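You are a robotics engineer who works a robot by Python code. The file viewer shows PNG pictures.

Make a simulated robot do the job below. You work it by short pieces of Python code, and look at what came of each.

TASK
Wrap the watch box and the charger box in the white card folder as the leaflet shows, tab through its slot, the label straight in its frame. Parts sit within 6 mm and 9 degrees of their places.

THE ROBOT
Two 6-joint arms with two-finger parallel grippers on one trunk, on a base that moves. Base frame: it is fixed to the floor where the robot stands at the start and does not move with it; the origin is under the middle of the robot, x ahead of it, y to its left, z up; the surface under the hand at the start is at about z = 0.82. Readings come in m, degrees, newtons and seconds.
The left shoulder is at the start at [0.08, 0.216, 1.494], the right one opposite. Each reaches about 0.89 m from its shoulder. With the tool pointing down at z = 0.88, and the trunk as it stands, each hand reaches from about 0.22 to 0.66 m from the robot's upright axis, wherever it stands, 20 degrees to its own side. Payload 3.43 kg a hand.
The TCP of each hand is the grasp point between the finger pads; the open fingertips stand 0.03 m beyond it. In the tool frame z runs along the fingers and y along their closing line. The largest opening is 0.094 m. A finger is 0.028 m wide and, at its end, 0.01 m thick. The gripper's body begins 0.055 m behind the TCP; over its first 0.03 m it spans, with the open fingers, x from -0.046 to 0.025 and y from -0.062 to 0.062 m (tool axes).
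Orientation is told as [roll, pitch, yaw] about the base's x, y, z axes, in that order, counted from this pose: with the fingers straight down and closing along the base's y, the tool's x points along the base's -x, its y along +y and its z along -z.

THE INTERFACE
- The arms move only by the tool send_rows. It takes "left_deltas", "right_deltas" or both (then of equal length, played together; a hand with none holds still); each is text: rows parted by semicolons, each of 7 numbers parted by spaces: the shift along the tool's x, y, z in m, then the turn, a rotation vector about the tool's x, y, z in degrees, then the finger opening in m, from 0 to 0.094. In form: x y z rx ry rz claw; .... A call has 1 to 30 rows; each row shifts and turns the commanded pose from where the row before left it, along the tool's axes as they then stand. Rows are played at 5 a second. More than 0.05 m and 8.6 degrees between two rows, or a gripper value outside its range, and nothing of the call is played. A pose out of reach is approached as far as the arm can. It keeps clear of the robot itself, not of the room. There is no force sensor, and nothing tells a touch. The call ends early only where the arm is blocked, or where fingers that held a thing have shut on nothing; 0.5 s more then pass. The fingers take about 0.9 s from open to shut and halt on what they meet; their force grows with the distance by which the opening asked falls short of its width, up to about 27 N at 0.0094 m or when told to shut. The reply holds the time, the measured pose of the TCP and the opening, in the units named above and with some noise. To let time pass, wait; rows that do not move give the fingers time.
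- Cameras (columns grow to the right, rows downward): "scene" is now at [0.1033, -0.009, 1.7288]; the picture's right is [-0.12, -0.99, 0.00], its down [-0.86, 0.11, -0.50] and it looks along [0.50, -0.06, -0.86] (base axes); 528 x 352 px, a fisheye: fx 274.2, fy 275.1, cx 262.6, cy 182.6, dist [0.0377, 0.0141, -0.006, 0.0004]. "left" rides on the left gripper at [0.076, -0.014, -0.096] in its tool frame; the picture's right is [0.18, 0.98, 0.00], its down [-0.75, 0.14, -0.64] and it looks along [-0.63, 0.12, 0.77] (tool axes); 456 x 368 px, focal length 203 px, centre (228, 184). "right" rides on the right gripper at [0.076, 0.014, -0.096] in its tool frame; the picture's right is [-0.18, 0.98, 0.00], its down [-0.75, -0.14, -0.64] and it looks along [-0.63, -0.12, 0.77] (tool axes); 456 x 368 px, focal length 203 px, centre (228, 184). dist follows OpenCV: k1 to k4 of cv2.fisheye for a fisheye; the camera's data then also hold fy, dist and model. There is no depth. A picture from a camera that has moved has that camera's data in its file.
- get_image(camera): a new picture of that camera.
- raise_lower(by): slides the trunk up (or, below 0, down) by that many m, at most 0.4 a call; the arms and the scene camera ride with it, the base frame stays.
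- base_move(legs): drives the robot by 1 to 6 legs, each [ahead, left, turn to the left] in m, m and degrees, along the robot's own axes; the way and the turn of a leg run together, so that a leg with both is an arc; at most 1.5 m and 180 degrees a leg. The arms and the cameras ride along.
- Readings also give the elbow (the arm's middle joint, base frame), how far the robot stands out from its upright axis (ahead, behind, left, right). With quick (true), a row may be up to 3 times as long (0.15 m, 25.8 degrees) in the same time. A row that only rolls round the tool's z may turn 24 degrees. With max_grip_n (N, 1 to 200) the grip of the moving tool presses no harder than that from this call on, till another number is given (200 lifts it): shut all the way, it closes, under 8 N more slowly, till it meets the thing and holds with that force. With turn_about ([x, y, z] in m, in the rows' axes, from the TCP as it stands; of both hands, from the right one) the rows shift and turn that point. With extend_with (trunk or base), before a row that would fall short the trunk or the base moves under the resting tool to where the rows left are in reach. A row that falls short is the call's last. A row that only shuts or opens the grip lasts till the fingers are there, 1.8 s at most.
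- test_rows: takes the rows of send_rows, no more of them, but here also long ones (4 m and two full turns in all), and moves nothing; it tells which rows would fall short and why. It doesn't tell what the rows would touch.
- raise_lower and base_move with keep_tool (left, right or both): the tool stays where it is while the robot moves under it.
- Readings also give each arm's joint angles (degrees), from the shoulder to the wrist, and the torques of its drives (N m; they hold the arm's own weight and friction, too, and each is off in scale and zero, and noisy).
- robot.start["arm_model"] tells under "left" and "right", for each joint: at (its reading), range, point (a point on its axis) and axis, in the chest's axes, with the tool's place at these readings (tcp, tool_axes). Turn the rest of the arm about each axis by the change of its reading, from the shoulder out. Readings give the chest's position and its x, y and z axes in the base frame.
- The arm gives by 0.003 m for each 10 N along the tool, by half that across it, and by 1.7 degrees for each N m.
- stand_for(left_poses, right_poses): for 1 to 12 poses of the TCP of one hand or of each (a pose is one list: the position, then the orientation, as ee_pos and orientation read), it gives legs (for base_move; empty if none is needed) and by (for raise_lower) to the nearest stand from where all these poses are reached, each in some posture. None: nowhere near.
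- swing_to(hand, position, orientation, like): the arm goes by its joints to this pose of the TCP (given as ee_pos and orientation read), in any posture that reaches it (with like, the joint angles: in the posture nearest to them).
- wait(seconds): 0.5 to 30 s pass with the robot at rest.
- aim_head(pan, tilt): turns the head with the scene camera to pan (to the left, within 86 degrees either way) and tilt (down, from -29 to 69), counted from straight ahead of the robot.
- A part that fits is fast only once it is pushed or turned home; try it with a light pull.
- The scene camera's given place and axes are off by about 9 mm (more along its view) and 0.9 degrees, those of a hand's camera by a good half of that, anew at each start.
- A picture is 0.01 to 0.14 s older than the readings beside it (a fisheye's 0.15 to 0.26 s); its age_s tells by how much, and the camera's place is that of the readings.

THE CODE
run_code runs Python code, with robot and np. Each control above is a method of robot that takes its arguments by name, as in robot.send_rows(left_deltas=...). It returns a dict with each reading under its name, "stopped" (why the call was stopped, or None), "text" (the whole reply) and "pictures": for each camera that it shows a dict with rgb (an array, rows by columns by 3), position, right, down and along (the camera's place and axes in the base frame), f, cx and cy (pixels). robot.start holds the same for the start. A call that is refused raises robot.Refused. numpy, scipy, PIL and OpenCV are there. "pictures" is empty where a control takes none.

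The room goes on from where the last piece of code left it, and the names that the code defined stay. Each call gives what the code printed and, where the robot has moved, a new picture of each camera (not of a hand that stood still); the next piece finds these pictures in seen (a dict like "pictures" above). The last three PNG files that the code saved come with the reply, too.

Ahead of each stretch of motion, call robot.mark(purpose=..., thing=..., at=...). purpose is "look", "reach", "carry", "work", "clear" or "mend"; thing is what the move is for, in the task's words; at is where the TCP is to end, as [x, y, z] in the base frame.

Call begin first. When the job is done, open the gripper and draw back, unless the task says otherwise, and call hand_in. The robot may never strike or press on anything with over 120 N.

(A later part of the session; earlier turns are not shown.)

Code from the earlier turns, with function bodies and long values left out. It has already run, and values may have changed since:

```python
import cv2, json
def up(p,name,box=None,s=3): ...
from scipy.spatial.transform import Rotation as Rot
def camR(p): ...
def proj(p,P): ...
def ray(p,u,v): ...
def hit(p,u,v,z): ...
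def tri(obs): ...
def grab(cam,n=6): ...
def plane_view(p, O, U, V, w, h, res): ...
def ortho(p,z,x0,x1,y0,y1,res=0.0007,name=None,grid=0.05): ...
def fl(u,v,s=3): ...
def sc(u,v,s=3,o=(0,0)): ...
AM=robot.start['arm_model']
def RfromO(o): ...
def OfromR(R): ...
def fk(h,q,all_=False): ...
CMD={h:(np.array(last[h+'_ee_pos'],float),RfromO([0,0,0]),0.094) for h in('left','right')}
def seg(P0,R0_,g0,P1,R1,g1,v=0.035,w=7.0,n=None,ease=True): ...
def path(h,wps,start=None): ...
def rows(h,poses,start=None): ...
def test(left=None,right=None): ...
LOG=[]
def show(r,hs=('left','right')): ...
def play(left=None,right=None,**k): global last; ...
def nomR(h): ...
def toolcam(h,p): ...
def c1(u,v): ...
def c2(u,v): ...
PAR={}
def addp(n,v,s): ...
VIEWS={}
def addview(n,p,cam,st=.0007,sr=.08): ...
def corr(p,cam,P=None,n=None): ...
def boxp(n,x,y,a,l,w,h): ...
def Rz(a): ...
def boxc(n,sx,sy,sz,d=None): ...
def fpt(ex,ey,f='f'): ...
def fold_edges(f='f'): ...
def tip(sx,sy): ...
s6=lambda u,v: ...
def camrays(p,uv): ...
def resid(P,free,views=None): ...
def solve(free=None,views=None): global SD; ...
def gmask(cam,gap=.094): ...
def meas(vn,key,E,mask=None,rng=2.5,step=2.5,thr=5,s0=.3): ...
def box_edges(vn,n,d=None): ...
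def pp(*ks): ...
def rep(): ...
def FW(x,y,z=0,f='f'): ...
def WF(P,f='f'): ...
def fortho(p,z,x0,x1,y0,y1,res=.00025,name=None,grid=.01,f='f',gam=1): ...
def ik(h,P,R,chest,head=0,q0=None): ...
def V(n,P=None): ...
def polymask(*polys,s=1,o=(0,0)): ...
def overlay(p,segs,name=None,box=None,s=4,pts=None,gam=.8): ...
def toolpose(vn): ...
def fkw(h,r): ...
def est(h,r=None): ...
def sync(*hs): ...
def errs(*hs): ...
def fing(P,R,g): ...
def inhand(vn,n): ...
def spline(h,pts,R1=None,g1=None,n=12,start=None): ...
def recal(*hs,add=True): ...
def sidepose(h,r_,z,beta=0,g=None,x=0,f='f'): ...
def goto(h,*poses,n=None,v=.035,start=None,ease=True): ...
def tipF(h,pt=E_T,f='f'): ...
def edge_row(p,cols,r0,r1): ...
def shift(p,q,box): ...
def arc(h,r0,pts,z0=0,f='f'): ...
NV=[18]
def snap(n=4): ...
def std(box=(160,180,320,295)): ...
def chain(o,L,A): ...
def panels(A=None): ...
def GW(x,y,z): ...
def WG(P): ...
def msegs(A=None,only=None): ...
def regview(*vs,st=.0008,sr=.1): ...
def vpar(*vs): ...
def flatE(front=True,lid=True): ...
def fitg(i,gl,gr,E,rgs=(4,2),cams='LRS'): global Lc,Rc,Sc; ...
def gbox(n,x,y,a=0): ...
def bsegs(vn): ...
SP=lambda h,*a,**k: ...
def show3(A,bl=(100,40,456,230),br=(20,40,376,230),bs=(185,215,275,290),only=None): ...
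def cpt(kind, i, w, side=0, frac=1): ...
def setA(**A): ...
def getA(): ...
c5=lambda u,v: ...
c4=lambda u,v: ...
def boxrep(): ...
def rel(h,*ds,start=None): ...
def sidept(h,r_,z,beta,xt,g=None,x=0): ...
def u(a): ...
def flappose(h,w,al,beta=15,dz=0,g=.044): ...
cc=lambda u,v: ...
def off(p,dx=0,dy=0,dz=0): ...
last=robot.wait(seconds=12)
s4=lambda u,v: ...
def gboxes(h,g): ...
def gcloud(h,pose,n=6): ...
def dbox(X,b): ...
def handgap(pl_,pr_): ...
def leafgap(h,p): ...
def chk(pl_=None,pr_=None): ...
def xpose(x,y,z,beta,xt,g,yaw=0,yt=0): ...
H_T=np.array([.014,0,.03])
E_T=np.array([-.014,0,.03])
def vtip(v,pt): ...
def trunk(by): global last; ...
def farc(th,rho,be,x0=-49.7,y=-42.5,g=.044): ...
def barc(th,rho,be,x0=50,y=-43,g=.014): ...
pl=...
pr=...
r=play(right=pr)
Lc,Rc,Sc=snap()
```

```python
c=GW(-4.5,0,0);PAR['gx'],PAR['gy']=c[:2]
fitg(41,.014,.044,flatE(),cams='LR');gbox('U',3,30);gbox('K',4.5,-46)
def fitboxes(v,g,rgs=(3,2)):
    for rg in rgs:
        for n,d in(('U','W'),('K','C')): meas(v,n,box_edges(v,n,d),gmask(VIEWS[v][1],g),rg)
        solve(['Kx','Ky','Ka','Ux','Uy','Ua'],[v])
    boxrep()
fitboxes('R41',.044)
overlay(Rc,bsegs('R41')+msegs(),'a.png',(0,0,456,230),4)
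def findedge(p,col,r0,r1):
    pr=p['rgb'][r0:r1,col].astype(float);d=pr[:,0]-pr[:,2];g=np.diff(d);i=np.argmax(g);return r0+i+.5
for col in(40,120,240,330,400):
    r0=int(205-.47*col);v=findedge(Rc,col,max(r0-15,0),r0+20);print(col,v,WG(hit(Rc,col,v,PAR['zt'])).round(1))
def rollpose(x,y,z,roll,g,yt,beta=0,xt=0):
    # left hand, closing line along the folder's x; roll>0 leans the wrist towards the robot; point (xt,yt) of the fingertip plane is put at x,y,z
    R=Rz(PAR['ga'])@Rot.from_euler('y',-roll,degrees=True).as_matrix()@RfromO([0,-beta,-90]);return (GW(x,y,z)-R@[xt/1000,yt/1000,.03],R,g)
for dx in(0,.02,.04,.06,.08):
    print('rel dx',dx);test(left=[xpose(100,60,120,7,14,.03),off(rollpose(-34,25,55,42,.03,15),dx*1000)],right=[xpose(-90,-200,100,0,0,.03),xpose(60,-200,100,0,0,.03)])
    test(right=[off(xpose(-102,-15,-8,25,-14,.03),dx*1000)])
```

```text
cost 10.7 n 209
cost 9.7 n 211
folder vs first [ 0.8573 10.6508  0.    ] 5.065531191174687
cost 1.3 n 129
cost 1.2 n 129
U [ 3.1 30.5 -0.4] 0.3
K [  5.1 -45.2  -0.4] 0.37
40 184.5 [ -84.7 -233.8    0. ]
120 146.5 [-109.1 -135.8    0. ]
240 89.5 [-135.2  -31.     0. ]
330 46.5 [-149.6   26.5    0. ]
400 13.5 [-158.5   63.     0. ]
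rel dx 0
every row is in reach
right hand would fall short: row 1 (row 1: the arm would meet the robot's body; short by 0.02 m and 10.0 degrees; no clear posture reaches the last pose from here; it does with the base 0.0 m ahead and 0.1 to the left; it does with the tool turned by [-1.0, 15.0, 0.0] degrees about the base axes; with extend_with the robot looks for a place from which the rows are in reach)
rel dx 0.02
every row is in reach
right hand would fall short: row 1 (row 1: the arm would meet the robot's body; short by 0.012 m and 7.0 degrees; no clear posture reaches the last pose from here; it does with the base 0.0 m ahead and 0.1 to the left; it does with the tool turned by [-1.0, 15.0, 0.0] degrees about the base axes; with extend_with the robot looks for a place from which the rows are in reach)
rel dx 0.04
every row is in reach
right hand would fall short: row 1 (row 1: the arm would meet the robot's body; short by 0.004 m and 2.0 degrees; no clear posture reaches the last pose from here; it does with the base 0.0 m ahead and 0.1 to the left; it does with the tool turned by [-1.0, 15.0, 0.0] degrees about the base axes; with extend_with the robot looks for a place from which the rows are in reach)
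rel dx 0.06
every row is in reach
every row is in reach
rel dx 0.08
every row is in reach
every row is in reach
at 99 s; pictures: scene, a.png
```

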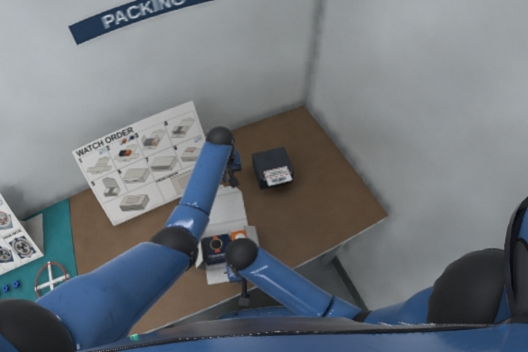

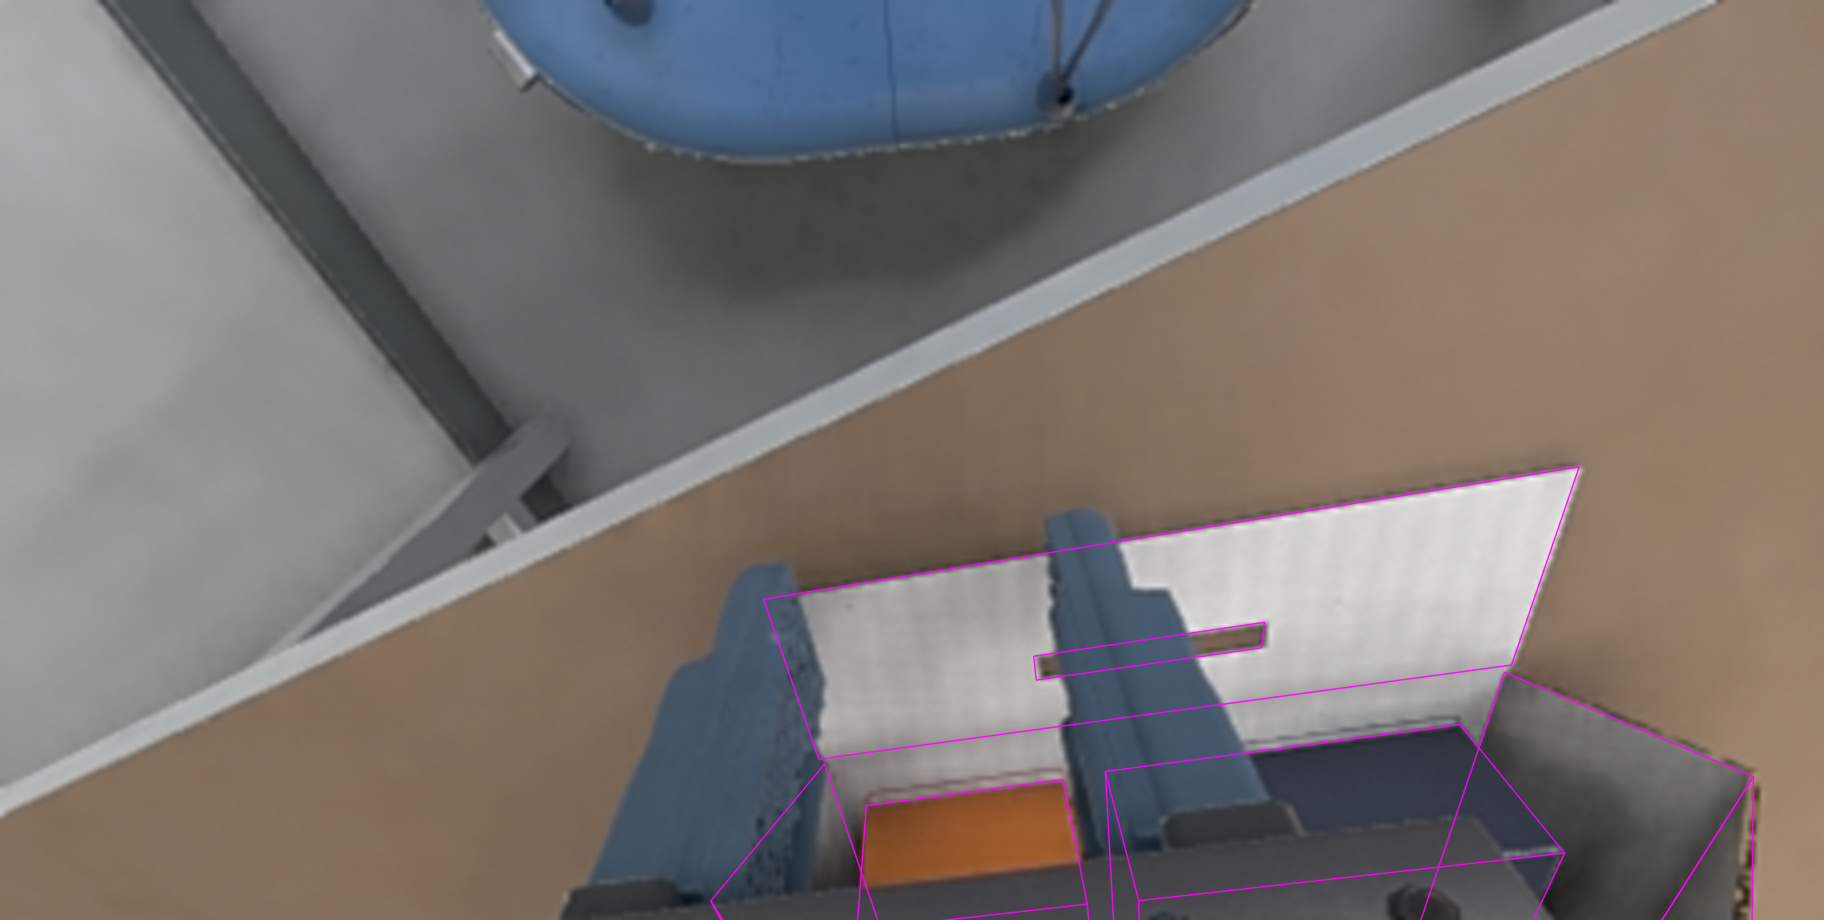

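```python
import inspect
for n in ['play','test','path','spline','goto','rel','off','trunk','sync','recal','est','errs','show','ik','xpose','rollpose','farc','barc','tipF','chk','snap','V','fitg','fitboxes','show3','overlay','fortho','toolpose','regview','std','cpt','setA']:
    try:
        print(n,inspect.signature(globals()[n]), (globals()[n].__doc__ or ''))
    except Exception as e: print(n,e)
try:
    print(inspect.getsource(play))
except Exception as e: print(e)
Lc,Rc,Sc=snap()
from PIL import Image
for k,v in (('l',Lc),('r',Rc),('s',Sc)):
    im=Image.fromarray(v['rgb']); im=im.resize((im.width*2,im.height*2),Image.LANCZOS); im.save(f'/tmp/{k}.png')
print(CMD)
```

```text
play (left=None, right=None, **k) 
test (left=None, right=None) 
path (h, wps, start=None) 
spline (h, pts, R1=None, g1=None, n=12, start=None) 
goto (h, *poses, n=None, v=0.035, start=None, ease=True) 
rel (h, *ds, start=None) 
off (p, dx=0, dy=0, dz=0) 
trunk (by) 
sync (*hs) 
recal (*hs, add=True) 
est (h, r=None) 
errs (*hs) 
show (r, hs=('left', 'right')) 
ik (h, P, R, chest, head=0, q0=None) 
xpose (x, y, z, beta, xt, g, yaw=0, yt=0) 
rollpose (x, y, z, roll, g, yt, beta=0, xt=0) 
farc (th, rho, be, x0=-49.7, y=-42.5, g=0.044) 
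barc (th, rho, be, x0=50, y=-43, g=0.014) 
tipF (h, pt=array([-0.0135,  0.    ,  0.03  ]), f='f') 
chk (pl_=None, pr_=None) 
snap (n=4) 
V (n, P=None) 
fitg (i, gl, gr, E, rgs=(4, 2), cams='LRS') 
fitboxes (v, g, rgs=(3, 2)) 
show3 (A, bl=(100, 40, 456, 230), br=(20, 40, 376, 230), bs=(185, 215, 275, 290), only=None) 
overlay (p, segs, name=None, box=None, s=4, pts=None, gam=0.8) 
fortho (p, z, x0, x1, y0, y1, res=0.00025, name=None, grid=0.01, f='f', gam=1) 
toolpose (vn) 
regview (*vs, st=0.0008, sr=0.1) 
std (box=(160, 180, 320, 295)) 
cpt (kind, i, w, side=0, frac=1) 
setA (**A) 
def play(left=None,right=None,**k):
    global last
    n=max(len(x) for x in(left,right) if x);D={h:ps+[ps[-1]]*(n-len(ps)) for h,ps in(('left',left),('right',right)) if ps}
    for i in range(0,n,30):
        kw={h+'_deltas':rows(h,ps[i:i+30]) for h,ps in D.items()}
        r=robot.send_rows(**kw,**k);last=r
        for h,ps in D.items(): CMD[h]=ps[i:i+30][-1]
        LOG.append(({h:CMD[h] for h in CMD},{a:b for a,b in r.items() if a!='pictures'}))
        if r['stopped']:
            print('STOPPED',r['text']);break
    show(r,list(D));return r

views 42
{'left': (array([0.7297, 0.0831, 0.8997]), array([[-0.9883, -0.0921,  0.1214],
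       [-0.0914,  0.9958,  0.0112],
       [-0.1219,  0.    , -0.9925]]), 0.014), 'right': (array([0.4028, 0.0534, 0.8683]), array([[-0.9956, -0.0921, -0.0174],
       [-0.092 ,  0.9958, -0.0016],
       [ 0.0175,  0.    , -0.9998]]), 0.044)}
at 99 s; pictures: l.png, r.png, s.png
```

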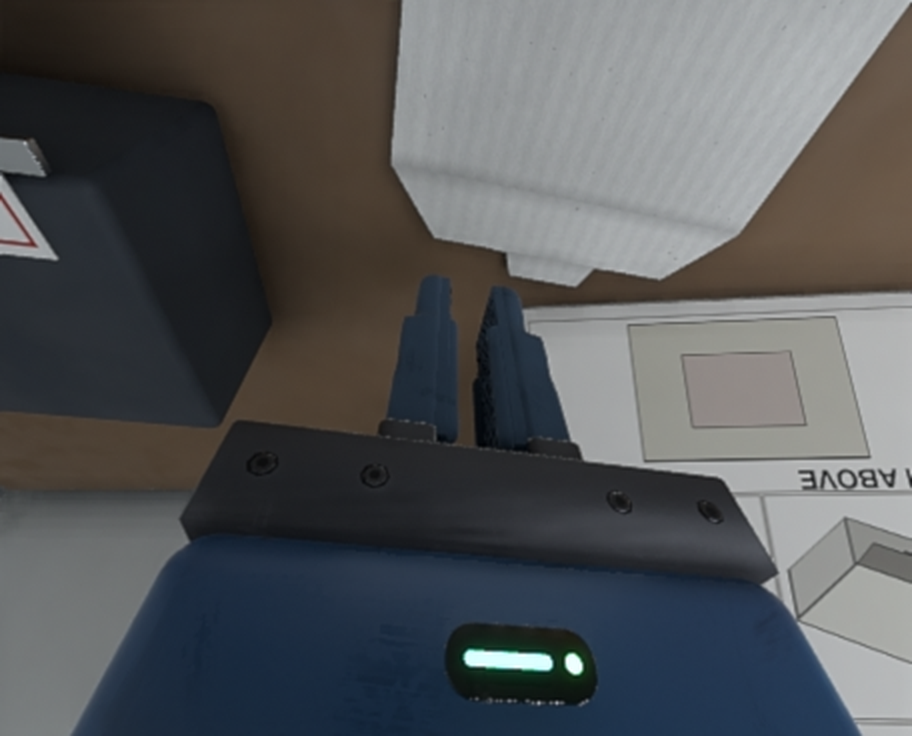

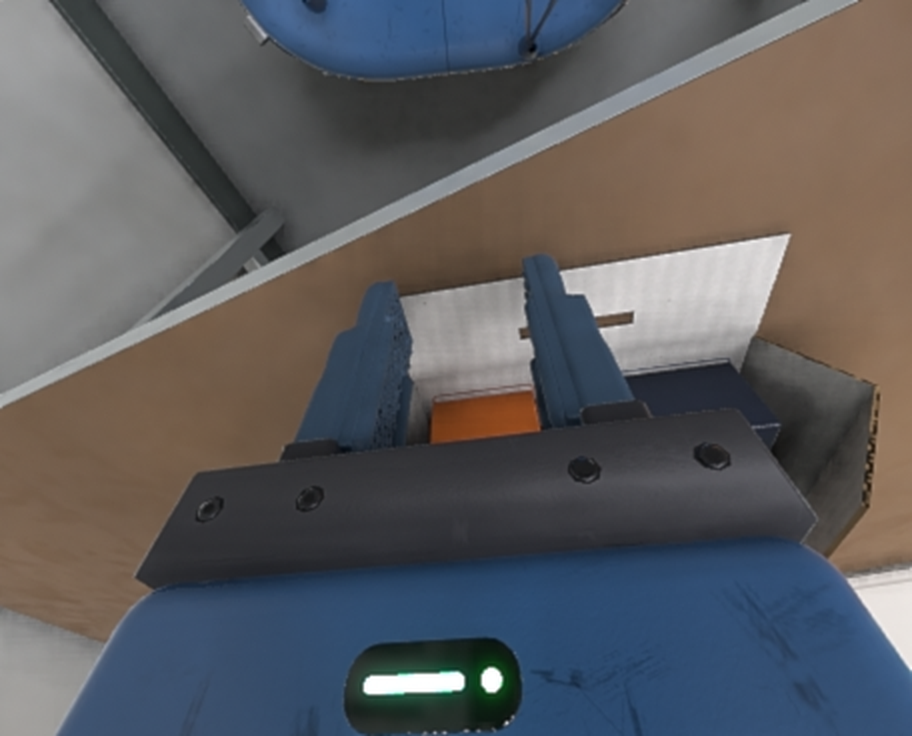

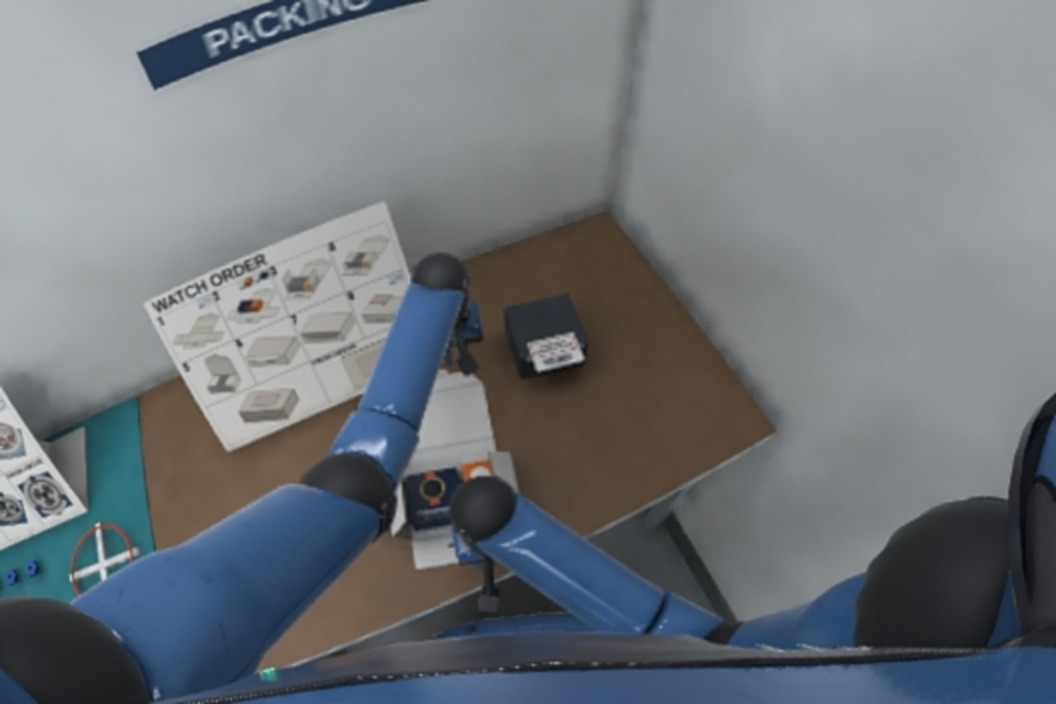

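```python
names=[i for i in range(14,42) if f'L{i}' in globals()]
print(names)
def sheet(k,ids,box,s=2,cols=6):
    T=[]
    for i in ids:
        im=overlay(globals()[f'{k}{i}'],[],None,box,s);im=im.copy();cv2.putText(im,f'{k}{i}',(4,16),0,.6,(255,255,0),2);T.append(im)
    while len(T)%cols: T.append(T[0]*0)
    return np.vstack([np.hstack(T[j:j+cols]) for j in range(0,len(T),cols)])
Image.fromarray(sheet('L',names,(160,80,320,200))).save('a.png')
Image.fromarray(sheet('R',names,(150,80,310,200))).save('b.png')
```

```text
[14, 15, 16, 17, 18, 19, 20, 21, 22, 23, 24, 25, 26, 27, 28, 29, 30, 31, 32, 33, 34, 35, 36, 37, 38, 39, 40, 41]
at 99 s; pictures: a.png, b.png
```

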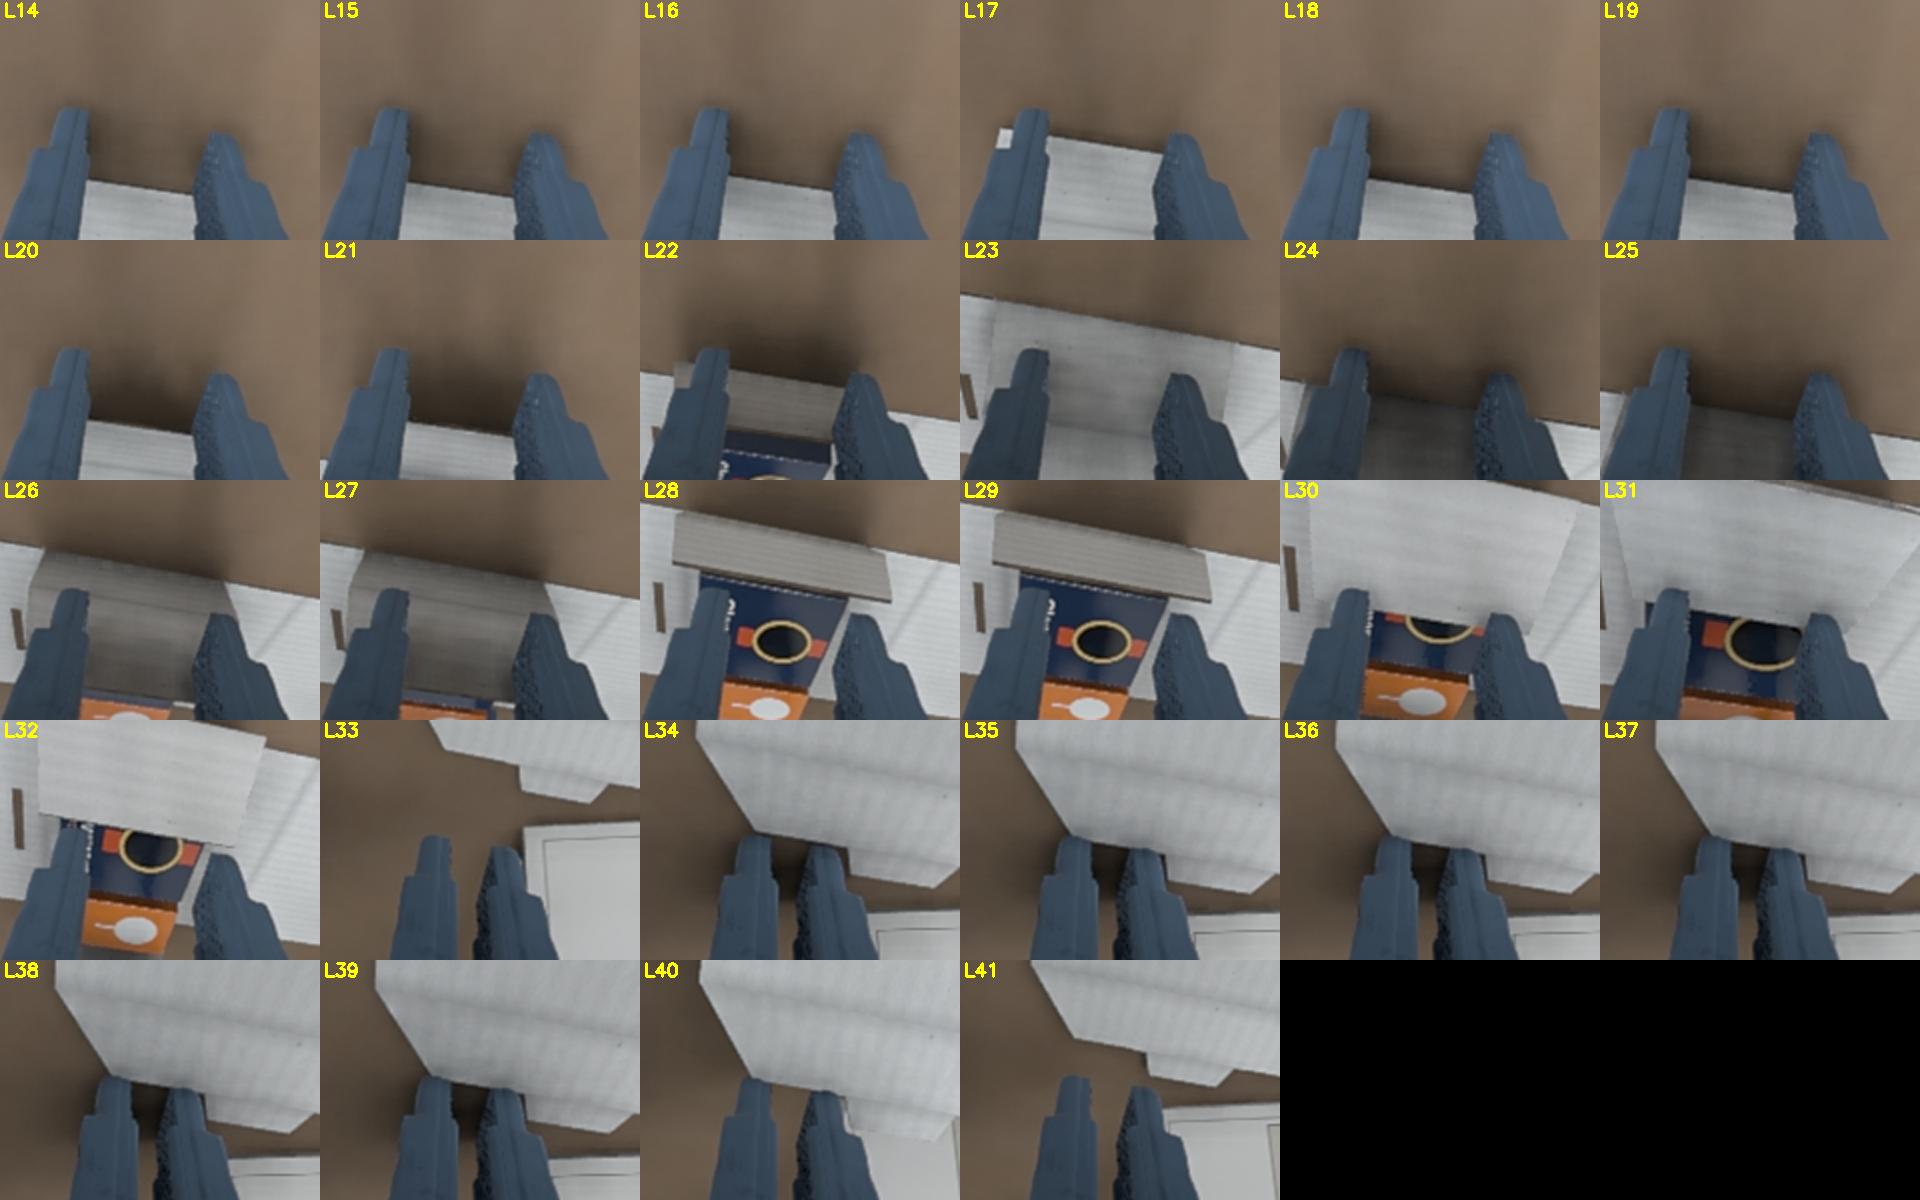

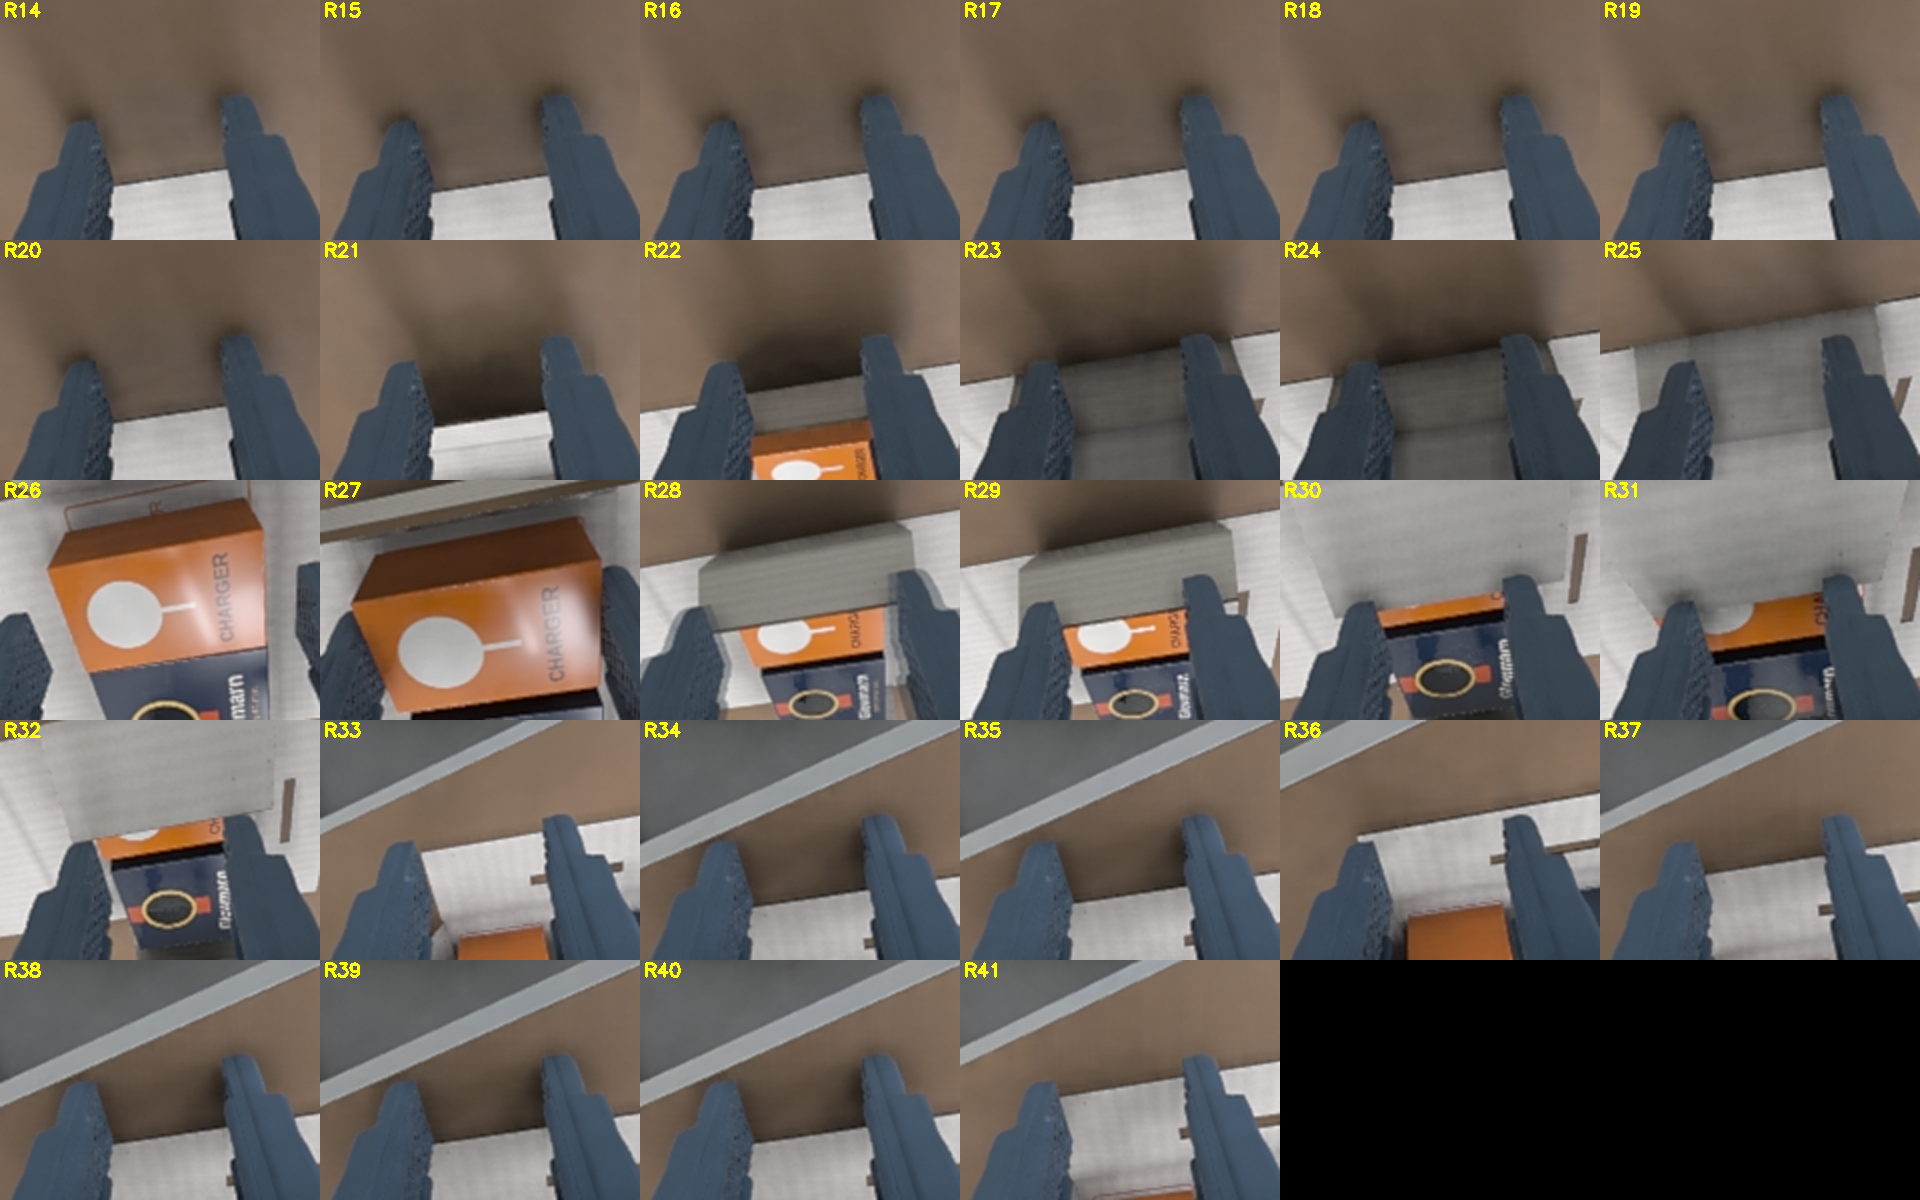

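```python
from scipy.optimize import minimize
LL=np.array([46.8,104,29]);KK=np.array([300.,300,300]);MY=np.array([146.,146,146])
def endp(t):
    a=np.cumsum(t);return np.array([LL@np.cos(a),LL@np.sin(a)])
def simchain(pts,ks=4.,t=None,rest=None,pr=True):
    t=np.zeros(3) if t is None else np.radians(t);rest=np.zeros(3) if rest is None else np.radians(rest)
    for p in pts:
        def En(x):
            d=abs(x-rest);dy=MY/KK;e=np.where(d<dy,.5*KK*d**2,MY*(d-dy/2));a=np.cumsum(x);z=np.r_[0,np.cumsum(LL*np.sin(a))]
            return e.sum()+.5*ks*((endp(x)-p)**2).sum()+(.0007*LL*(z[1:]+z[:-1])/2).sum()
        t=minimize(En,t,method='BFGS',options=dict(gtol=1e-6)).x;rest=np.clip(rest,t-MY/KK,t+MY/KK);F=ks*(p-endp(t));e=endp(t)
        if pr: print('phi %.0f rho %.1f'%(np.degrees(np.arctan2(p[1],p[0])),np.hypot(*p)),'xz',p.round(0),'ang',np.degrees(t).round(0),'abs %.0f'%np.degrees(t.sum()),'rest',np.degrees(rest).round(0),'F %.1f gam %.0f'%(np.hypot(*F),np.degrees(np.arctan2(-F[1],-F[0]))),'tip %.0f'%((e[0]+103)*F[1]-e[1]*F[0]))
    return np.degrees(t),np.degrees(rest)
PH=[0,2,5,10,16,24,32,40,50,60,70,80,90,100,110,120];RH=[178.2,178.1,178,177.8,177.4,176.8,176,175.2,174.2,173,171.6,170,168,166,164,162]
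simchain([r*u(a) for a,r in zip(PH,RH)])
for i in range(-7,0):
    c,r=LOG[i];print(r['time'],[WG(c[h][0]+c[h][1]@p).round(1) for h,p in(('left',np.array([.014,0,.03])),('right',np.array([-.014,0,.03])))],r['left_joint torques'],r['right_joint torques'])
```

```text
phi 0 rho 178.2 xz [178.   0.] ang [-1.  1.  1.] abs 1 rest [0. 0. 0.] F 6.4 gam -0 tip 14
phi 2 rho 178.1 xz [178.   6.] ang [-0.  2.  1.] abs 4 rest [0. 0. 0.] F 6.6 gam 1 tip -7
phi 5 rho 178.0 xz [177.  16.] ang [1. 5. 3.] abs 9 rest [0. 0. 0.] F 6.4 gam 4 tip -34
phi 10 rho 177.8 xz [175.  31.] ang [3. 9. 4.] abs 16 rest [0. 0. 0.] F 5.8 gam 9 tip -63
phi 16 rho 177.4 xz [171.  49.] ang [ 6. 13.  5.] abs 23 rest [0. 0. 0.] F 5.2 gam 13 tip -83
phi 24 rho 176.8 xz [162.  72.] ang [10. 17.  6.] abs 33 rest [0. 0. 0.] F 4.3 gam 19 tip -83
phi 32 rho 176.0 xz [149.  93.] ang [15. 21.  7.] abs 43 rest [0. 0. 0.] F 3.7 gam 24 tip -70
phi 40 rho 175.2 xz [134. 113.] ang [20. 25.  7.] abs 52 rest [0. 0. 0.] F 3.1 gam 28 tip -35
phi 50 rho 174.2 xz [112. 133.] ang [27. 29.  7.] abs 63 rest [0. 1. 0.] F 2.2 gam 27 tip 48
phi 60 rho 173.0 xz [ 87. 150.] ang [34. 33.  7.] abs 74 rest [6. 5. 0.] F 1.8 gam 31 tip 54
phi 70 rho 171.6 xz [ 59. 161.] ang [41. 37.  7.] abs 85 rest [13.  9.  0.] F 1.7 gam 38 tip 44
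phi 80 rho 170.0 xz [ 30. 167.] ang [48. 41.  7.] abs 96 rest [20. 13.  0.] F 1.5 gam 45 tip 36
phi 90 rho 168.0 xz [  0. 168.] ang [55. 46.  6.] abs 107 rest [27. 18.  0.] F 1.4 gam 52 tip 31
phi 100 rho 166.0 xz [-29. 163.] ang [61. 50.  6.] abs 118 rest [34. 22.  0.] F 1.3 gam 59 tip 27
phi 110 rho 164.0 xz [-56. 154.] ang [68. 54.  6.] abs 128 rest [41. 26.  0.] F 1.3 gam 67 tip 23
phi 120 rho 162.0 xz [-81. 140.] ang [76. 57.  6.] abs 139 rest [48. 29.  0.] F 1.2 gam 74 tip 21
89.5 [array([232.5, -42.5,  -1.2]), array([-78.8, -43.2,  29.4])] [0.14, 17.14, 0.24, 6.51, -0.02, -0.19, -0.06] [0.65, 5.17, -0.92, 6.99, -0.08, 0.36, -0.12]
90.9 [array([232.5, -42.5,  -1.2]), array([-91.1, -43.2,  -1.5])] [0.26, 17.39, 0.31, 6.56, -0.07, -0.02, -0.04] [0.93, 7.26, -0.79, 7.47, -0.12, 0.27, -0.09]
92.4 [array([232.5, -42.5,  -1.2]), array([-86.8, -43.2,  14.1])] [-0.07, 17.47, 0.18, 6.21, 0.02, -0.17, -0.04] [-0.15, 7.55, -1.05, 6.96, 0.04, 0.07, -0.08]
93.8 [array([232.5, -42.5,  -1.2]), array([-90.6, -43.2,  -2.8])] [0.41, 18.25, 0.25, 7.01, -0.09, 0.15, -0.07] [2.08, 7.82, -0.95, 5.41, -0.68, 1.23, -0.17]
94.6 [array([230.2, -42.5,  -2.8]), array([-90.6, -43.2,  -2.2])] [-1.08, 15.4, 0.16, 5.01, 0.26, -0.63, 0.04] [1.26, 8.95, -0.81, 6.03, -0.31, 1.78, -0.15]
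96.9 [array([220. , -42.5,  47.8]), array([-90.6, -43.2,  -2.2])] [-0.86, 12.42, 0.21, 5.0, 0.56, -1.49, -0.07] [1.01, 8.92, -1.05, 6.1, -0.54, 1.79, -0.09]
98.5 [array([220. , -42.5,  47.8]), array([-84.5, -43.2,  17.6])] [0.45, 18.22, 0.29, 7.22, -0.08, 0.24, -0.07] [0.58, 6.96, -1.02, 6.81, 0.03, 0.04, -0.08]
at 99 s; pictures: none, as the robot has not moved
```

```python
HE=np.array([.014,0,.03]);LE=np.array([-.014,0,.03])
for i in (34,35,38,39,40,41,42): print(i,vtip(f'L{i}',HE),vtip(f'R{i}',LE))
print('cmd',WG(CMD['left'][0]+CMD['left'][1]@HE),WG(CMD['right'][0]+CMD['right'][1]@LE))
print(tipF('left',HE,'g'),tipF('right',LE,'g'))
for be in (18,22,26):
    pr=goto('right',xpose(-74,-45,12,be,14,.014))+[xpose(-74,-45,-3,be,14,.014)]
    test(right=pr)
pr=[xpose(-74,-45,-3,22,14,.014)]
pl=[barc(a,170,7,51.5) for a in range(0,131,10)]
chk(pl,pr);test(left=pl)
ch=np.array(last['chest position'])
for p in pl[::2]: print(ik('left',p[0],p[1],ch))
print(ik('right',pr[0][0],pr[0][1],ch));print(AM['left']['range'],AM['right']['range'])
```

```text
34 [236.7 -42.4   0.7] [-94.6 -42.7  -0.2]
35 [233.2 -42.9   0.3] [-91.6 -44.1   0.7]
38 [233.6 -43.   -0.4] [-95.  -44.8   0.5]
39 [232.7 -42.5   0.1] [-95.  -44.6   0.5]
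40 [223.2 -43.7  52.6] [-95.1 -42.8   1.1]
41 [218.5 -41.8  50. ] [-85.2 -43.3  18.9]
42 [217.8 -41.8  50.8] [-84.4 -43.2  19.4]
cmd [219.9586 -42.5441  47.8231] [-84.5363 -43.1943  17.6161]
(array([218.4, -41.5,  49.7]), array([220. , -42.5,  47.8])) (array([-85.7, -44. ,  18.6]), array([-84.5, -43.2,  17.6]))
every row is in reach
every row is in reach
every row is in reach
hand gap [172, 173, 173, 172, 165, 155, 141, 121, 97, 71, 43, 13, -16, -34]
leaflet [21, 34, 54, 77, 103, 131, 160, 188, 216, 242, 265, 285, 301, 314]
lowest [[0, 30, 58, 85, 109, 130, 147, 160, 167, 170, 167, 160, 147, 130], [-3, -3, -3, -3, -3, -3, -3, -3, -3, -3, -3, -3, -3, -3]]
left hand would fall short: row 10, 12, 13, 14 (row 10: joint 5 at its end (1 is at the shoulder); short by 0.02 m and 0.0 degrees; no clear posture reaches the last pose from here; it does with the base 0.0 m ahead and -0.1 to the left; with extend_with the robot looks for a place from which the rows are in reach)
(array([-19. ,  33.8,   0. ,  44.9,  -3. , -72.3,  24.8]), 0.0)
(array([-19.4,  29. ,   0. ,  63.7,  -2.9, -86.3,  24.5]), 0.0)
(array([-20.9,  24.5,   0. ,  80.2,  -3.1, -98.4,  25.3]), 0.0)
(array([ -23.3,   19.5,    0. ,   94.9,   -3.5, -108.2,   27.1]), 0.0)
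(array([ -27. ,   13.6,    0. ,  107.5,   -4.1, -115. ,   30.1]), 0.14)
(array([ -31.9,    5.2,    0. ,  117.7,   -4.8, -115. ,   34.6]), 7.66)
(array([ -37.9,   -1.5,    0. ,  122.3,   -5.3, -115. ,   40.5]), 1.78)
(array([-55.6, -13.3,   0. , 104.1, -17.2, -77. ,  52.4]), 0.0)
[[-107.0, 107.0], [-66.0, 124.0], [0.0, 0.0], [2.0, 147.0], [-164.0, 164.0], [-115.0, 115.0], [-172.0, 172.0]] [[-107.0, 107.0], [-66.0, 124.0], [0.0, 0.0], [2.0, 147.0], [-164.0, 164.0], [-115.0, 115.0], [-172.0, 172.0]]
at 99 s; pictures: scene
```

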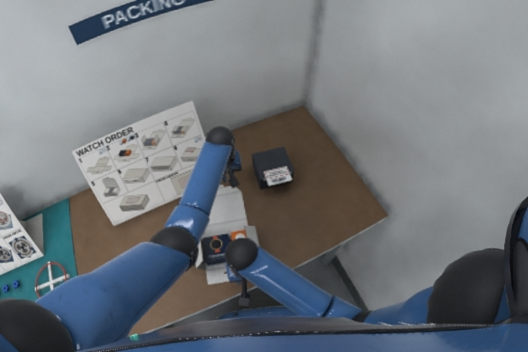

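```python
DR=(-42,-10,0)
KL=dict(far0=barc(0,181,7,51.5),far=off(barc(0,181,7,51.5),*DR),a90=off(barc(90,172,7,51.5),*DR),a115=off(barc(115,168,10,51.5),*DR),chg=off(rollpose(5,-45,40,0,.02,0),*DR),top=off(rollpose(120,45,200,0,.03,0),*DR),mid=off(rollpose(-20,45,140,0,.03,0),*DR),flap=off(rollpose(-55,50,45,15,.03,0),*DR),beh=off(rollpose(65,-45,15,0,.0,0),*DR))
KR=dict(pin=off(xpose(-74,-45,0,35,14,.014),*DR),scoop=off(xpose(-88,-65,-5,35,-14,.0),*DR),wall=off(xpose(-52,-75,26,55,-14,0),*DR),tab=off(xpose(-90,0,60,45,-14,0),*DR),tab2=off(xpose(-70,0,28,55,-14,0),*DR),push=off(xpose(-73,-45,36,25,-14,0),*DR))
ch=np.array(last['chest position'])
def moved(p,dx,dy,dz,hd):
    R=Rz(np.radians(-hd));return (R@(p[0]-ch-[dx,dy,dz])+ch,R@p[1],p[2])
def stand(dx,dy,dz,hd,KL=KL,KR=KR):
    print('---',dx,dy,dz,hd)
    for h,K in(('left',KL),('right',KR)):
        for k,p in K.items():
            q=moved(p,dx,dy,dz,hd);t=robot.test_rows(**{h+'_deltas':rows(h,[q])})['text'];print(h,k,*ik(h,q[0],q[1],ch),'OK' if t.startswith('every') else t[30:110])
stand(-.12,0,-.05,0);stand(-.17,0,-.15,0);stand(-.12,0.05,-.05,-15)
```

```text
--- -0.12 0 -0.05 0
left far0 [-15.1  56.2   0.   12.5  -2.6 -53.4  21.3] 40.06 w 1 (row 1: the arm is stretched; short by 0.062 m and 0.0 degrees; the last pos
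left far [-17.4  55.8   0.   12.5  -3.  -58.   23.7] 16.8 w 1 (row 1: the arm is stretched; short by 0.024 m and 0.0 degrees; the last pos
left a90 [ -26.1   22.4    0.   103.    -4.3 -115.    28.8] 15.77 w 1 (row 1: joint 5 at its end (1 is at the shoulder); short by 0.03 m and 0.0 d
left a115 [ -32.3   11.3    0.   115.6   -7.  -115.    33.6] 13.29 w 1 (row 1: joint 5 at its end (1 is at the shoulder); short by 0.03 m and 0.0 d
left chg [ -28.4   13.9    0.    92.5    0.  -106.4  -56.6] 0.0 OK
left top [ -12.4   27.3    0.    98.2    0.  -115.   -72.5] 38.6 w 1 (row 1: joint 5 at its end (1 is at the shoulder); short by 0.06 m and 24.0 
left mid [ -18.9    3.4    0.   121.4    0.  -115.   -66. ] 33.98 w 1 (row 1: joint 5 at its end (1 is at the shoulder); short by 0.069 m and 27.0
left flap [-25.8 -10.    0.  119.5  -7.7 -96.6 -60.9] 0.0 OK
left beh [-24.5  21.9   0.   76.2   0.  -98.2 -60.4] 0.0 OK
right pin [-48.1 -12.8   0.  109.1 -24.4 -71.   45.9] 0.0 OK
right scoop [-50.7 -19.    0.  110.3 -26.3 -67.5  50.7] 0.0 OK
right wall [-52.3 -21.4   0.  106.6 -48.9 -53.   66.4] 0.0 OK
right tab [-65.4 -13.9   0.  112.9 -39.2 -76.4  62. ] 0.0 ow 1 (row 1: the arm would meet the robot's body; short by 0.019 m and 10.0 degr
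right tab2 [-66.3 -13.6   0.  101.  -52.3 -65.1  74.8] 0.0 ow 1 (row 1: the arm would meet the robot's body; short by 0.024 m and 16.0 degr
right push [-46.4 -10.9   0.  115.1 -16.3 -85.1  40. ] 0.0 OK
--- -0.17 0 -0.15 0
left far0 [-14.1  64.9   0.   12.5  -2.4 -60.8  19.8] 43.2 w 1 (row 1: the arm is stretched; short by 0.093 m and 0.0 degrees; no clear pos
left far [-16.1  64.8   0.   12.5  -2.6 -66.2  21.9] 19.17 w 1 (row 1: the arm is stretched; short by 0.045 m and 0.0 degrees; the last pos
left a90 [ -23.8   32.8    0.   101.6   -4.9 -115.    25.7] 47.92 w 1 (row 1: joint 5 at its end (1 is at the shoulder); short by 0.093 m and 0.0 
left a115 [ -29.3   20.2    0.   118.    -8.  -115.    28.9] 50.91 w 1 (row 1: joint 5 at its end (1 is at the shoulder); short by 0.105 m and 1.0 
left chg [ -25.5   23.3    0.    95.7    0.  -115.   -59.4] 14.73 w 1 (row 1: joint 5 at its end (1 is at the shoulder); short by 0.022 m and 11.0
left top [ -11.3   40.1    0.    92.2    0.  -115.   -73.6] 66.34 w 1 (row 1: joint 5 at its end (1 is at the shoulder); short by 0.125 m and 36.0
left mid [ -16.7   12.     0.   125.2    0.  -115.   -68.2] 76.04 w 1 (row 1: joint 5 at its end (1 is at the shoulder); short by 0.128 m and 41.0
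left flap [ -22.     3.4    0.   124.8   -7.4 -114.7  -66.8] 0.0 OK
left beh [ -22.3   32.1    0.    77.8    0.  -109.9  -62.7] 0.0 OK
right pin [-41.2  -4.6   0.  119.6 -19.8 -85.8  32.4] 0.0 OK
right scoop [-42.5 -12.2   0.  122.9 -20.6 -82.1  35. ] 0.0 OK
right wall [-43.2 -16.5   0.  121.  -35.2 -61.3  43. ] 0.0 OK
right tab [-56.5  -6.6   0.  124.7 -33.6 -86.7  43.7] 0.0 ow 1 (row 1: the arm would meet the other arm; short by 0.023 m and 5.0 degrees;
right tab2 [-57.2  -9.9   0.  115.7 -43.2 -70.9  53.5] 0.0 OK
right push [ -39.9   -0.4    0.   123.3  -14.3 -101.7   29.3] 0.0 OK
--- -0.12 0.05 -0.05 -15
left far0 [ -3.5  55.7   0.   12.5  -3.1 -59.3  24.9] 11.04 w 1 (row 1: the arm is stretched; short by 0.025 m and 2.0 degrees; the last pos
left far [ -6.   43.7   0.   36.1  -3.2 -73.6  26.8] 0.0 OK
left a90 [ -16.9   15.8    0.   112.    -5.1 -115.    34. ] 25.01 w 1 (row 1: joint 5 at its end (1 is at the shoulder); short by 0.046 m and 3.0 
left a115 [ -24.8    5.9    0.   122.1   -8.3 -115.    40.1] 19.18 w 1 (row 1: joint 5 at its end (1 is at the shoulder); short by 0.043 m and 3.0 
left chg [ -19.7    8.7    0.    99.5    0.  -108.2  -50.2] 0.0 OK
left top [  -1.5   18.3    0.   111.1   -0.  -115.   -68.4] 50.66 w 1 (row 1: joint 5 at its end (1 is at the shoulder); short by 0.095 m and 26.0
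left mid [ -10.5   -3.4    0.   129.     0.  -115.   -59.5] 35.99 w 1 (row 1: joint 5 at its end (1 is at the shoulder); short by 0.09 m and 25.0 
left flap [-20.7 -15.6   0.  124.4  -9.8 -97.2 -51.5] 0.0 OK
left beh [ -14.8   15.7    0.    85.5    0.  -101.2  -55.1] 0.0 OK
right pin [-49.8  -9.7   0.  106.3 -18.1 -66.5  32.5] 0.0 OK
right scoop [-50.  -16.2   0.  108.1 -18.9 -62.1  34.4] 0.0 OK
right wall [-50.1 -18.8   0.  104.7 -38.1 -41.6  48.8] 0.0 OK
right tab [-65.6 -13.9   0.  112.9 -33.  -67.8  49.6] 0.0 ow 1 (row 1: the arm would meet the robot's body; short by 0.025 m and 12.0 degr
right tab2 [-66.3 -13.8   0.  101.1 -47.2 -53.7  63.6] 0.0 ow 1 (row 1: the arm would meet the robot's body; short by 0.032 m and 18.0 degr
right push [-48.7  -7.5   0.  111.9 -11.8 -82.3  27.9] 0.0 OK
at 99 s; pictures: scene
```

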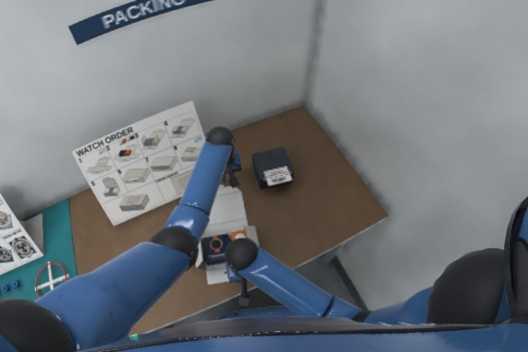

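```python
for be in (30,34,38):
    pr=goto('right',xpose(-74,-45,12,be,14,.014))+[xpose(-74,-45,-3,be,14,.014)]
    test(right=pr)
pr=[xpose(-74,-45,-3,30,14,.014)]
PH=np.arange(0,121,10);pl=[barc(a,np.interp(a,[0,16,60,120],[175,172.5,168.5,158]),np.interp(a,[60,100],[7,15]),51.5) for a in PH]
chk(pl,pr);test(left=pl)
chk([xpose(237,-43,4,7,14,.014)],pr)
simchain([(np.interp(a,[0,16,60,120],[175,172.5,168.5,158])+1.5)*u(a) for a in PH],ks=.9)
```

```text
every row is in reach
right hand would fall short: row 6, 7 (row 6: the arm would meet the robot's body; short by 0.002 m and 4.0 degrees; no clear posture reaches the last pose from here; it does with the base 0.0 m ahead and 0.1 to the left; it does with the tool turned by [-10.0, 10.0, -6.0] degrees about the base axes; with extend_with the robot looks for a place from which the rows are in reach)
right hand would fall short: row 6, 7, 8 (row 6: the arm would meet the robot's body; short by 0.002 m and 4.0 degrees; no clear posture reaches the last pose from here; it does with the base 0.0 m ahead and 0.1 to the left; it does with the tool turned by [-1.0, 15.0, 0.0] degrees about the base axes; with extend_with the robot looks for a place from which the rows are in reach)
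hand gap [191, 190, 188, 186, 183, 174, 161, 142, 115, 86, 55, 28, 0]
leaflet [18, 32, 53, 77, 103, 131, 160, 188, 216, 240, 262, 280, 294]
lowest [[0, 30, 59, 86, 109, 130, 146, 157, 162, 163, 159, 150, 137], [-3, -3, -3, -3, -3, -3, -3, -3, -3, -3, -3, -3, -3]]
left hand would fall short: row 11, 12, 13 (row 11: the arm would meet the other arm; short by 0.029 m and 2.0 degrees; no clear posture reaches the last pose from here; it does with the base -0.1 m ahead and 0.0 to the left; with extend_with the robot looks for a place from which the rows are in reach)
hand gap [202]
leaflet [16]
lowest [[4], [-3]]
phi 0 rho 176.5 xz [176.   0.] ang [-0.  0.  0.] abs 0 rest [0. 0. 0.] F 3.0 gam -1 tip 15
phi 10 rho 174.9 xz [172.  30.] ang [4. 7. 3.] abs 14 rest [0. 0. 0.] F 4.1 gam 7 tip -20
phi 20 rho 173.6 xz [163.  59.] ang [ 8. 14.  5.] abs 28 rest [0. 0. 0.] F 4.3 gam 16 tip -67
phi 30 rho 172.7 xz [150.  86.] ang [14. 21.  7.] abs 41 rest [0. 0. 0.] F 4.0 gam 23 tip -81
phi 40 rho 171.8 xz [132. 110.] ang [19. 26.  8.] abs 53 rest [0. 0. 0.] F 3.5 gam 29 tip -67
phi 50 rho 170.9 xz [110. 131.] ang [24. 33.  7.] abs 64 rest [0. 5. 0.] F 2.5 gam 31 tip 2
phi 60 rho 170.0 xz [ 85. 147.] ang [30. 38.  7.] abs 75 rest [ 2. 10.  0.] F 1.6 gam 27 tip 77
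phi 70 rho 168.2 xz [ 58. 158.] ang [37. 43.  7.] abs 86 rest [ 9. 15.  0.] F 1.5 gam 33 tip 66
phi 80 rho 166.5 xz [ 29. 164.] ang [43. 47.  6.] abs 97 rest [16. 19.  0.] F 1.4 gam 40 tip 56
phi 90 rho 164.8 xz [  0. 165.] ang [51. 51.  6.] abs 108 rest [23. 23.  0.] F 1.3 gam 48 tip 47
phi 100 rho 163.0 xz [-28. 161.] ang [58. 54.  6.] abs 118 rest [30. 26.  0.] F 1.3 gam 55 tip 39
phi 110 rho 161.2 xz [-55. 152.] ang [65. 57.  6.] abs 129 rest [37. 29.  0.] F 1.2 gam 63 tip 32
phi 120 rho 159.5 xz [-80. 138.] ang [73. 60.  6.] abs 139 rest [45. 33.  0.] F 1.2 gam 71 tip 27
at 99 s; pictures: scene
```

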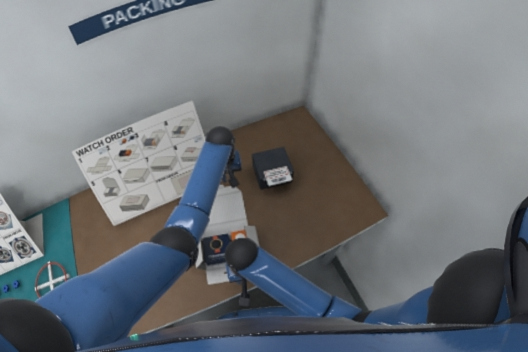

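```python
pr=goto('right',xpose(-74,-43,10,28,14,.014),n=5)+[xpose(-74,-43,z,28,14,.014) for z in(3,-1,-3,-3)]
pl=goto('left',xpose(237,-42.5,10,7,14,.014),n=5)+[xpose(237.5,-42.5,z,7,14,.014) for z in(5,3,3,3)]
robot.mark(purpose='reach',thing='card folder: pin the front wall, reach the lid edge to raise the back wall',at=pl[-1][0].tolist())
play(pl,pr);Lc,Rc,Sc=snap();i=NV[0]-1
fitg(i,.014,.014,flatE());print(vtip(f'L{i}',HE),vtip(f'R{i}',HE),tipF('left',HE,'g'),tipF('right',HE,'g'))
show3({})
```

```text
left [0.7479 0.0849 0.856 ] [ 0.  -7.   5.1] gap 0.0137 | err mm [0.7 0.3 1.1] deg [-0.    0.    0.03]
   q [-18.   37.4   0.   39.1  -2.9 -70.1  24.2] tq [ 0.11 18.74  0.32  7.15 -0.14  0.23 -0.06]
right [0.4247 0.0551 0.8548] [  0.1 -28.4   5. ] gap 0.0135 | err mm [-0.3 -0.5  4.3] deg [ 0.12 -0.39 -0.02]
   q [-60.1 -15.3   0.  104.7 -23.8 -73.5  58.4] tq [-0.88  1.48 -0.59  3.88  0.96  0.18 -0.04]
t 100.5 stopped None chest [0.1198 0.0392 1.4358]
views 43
cost 295.5 n 336
cost 80.3 n 316
folder vs first [ 1.6773 11.0286  0.    ] 5.009742244696028
[237.5 -43.2   3.7] [-74.3 -44.2   2.7] (array([237.4, -42.8,   4.7]), array([236.7, -42.6,   3. ])) (array([-74.8, -43.8,   2.1]), array([-74.8, -43.5,  -3. ]))
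at 101 s; pictures: scene, right, left, a.png, b.png
```

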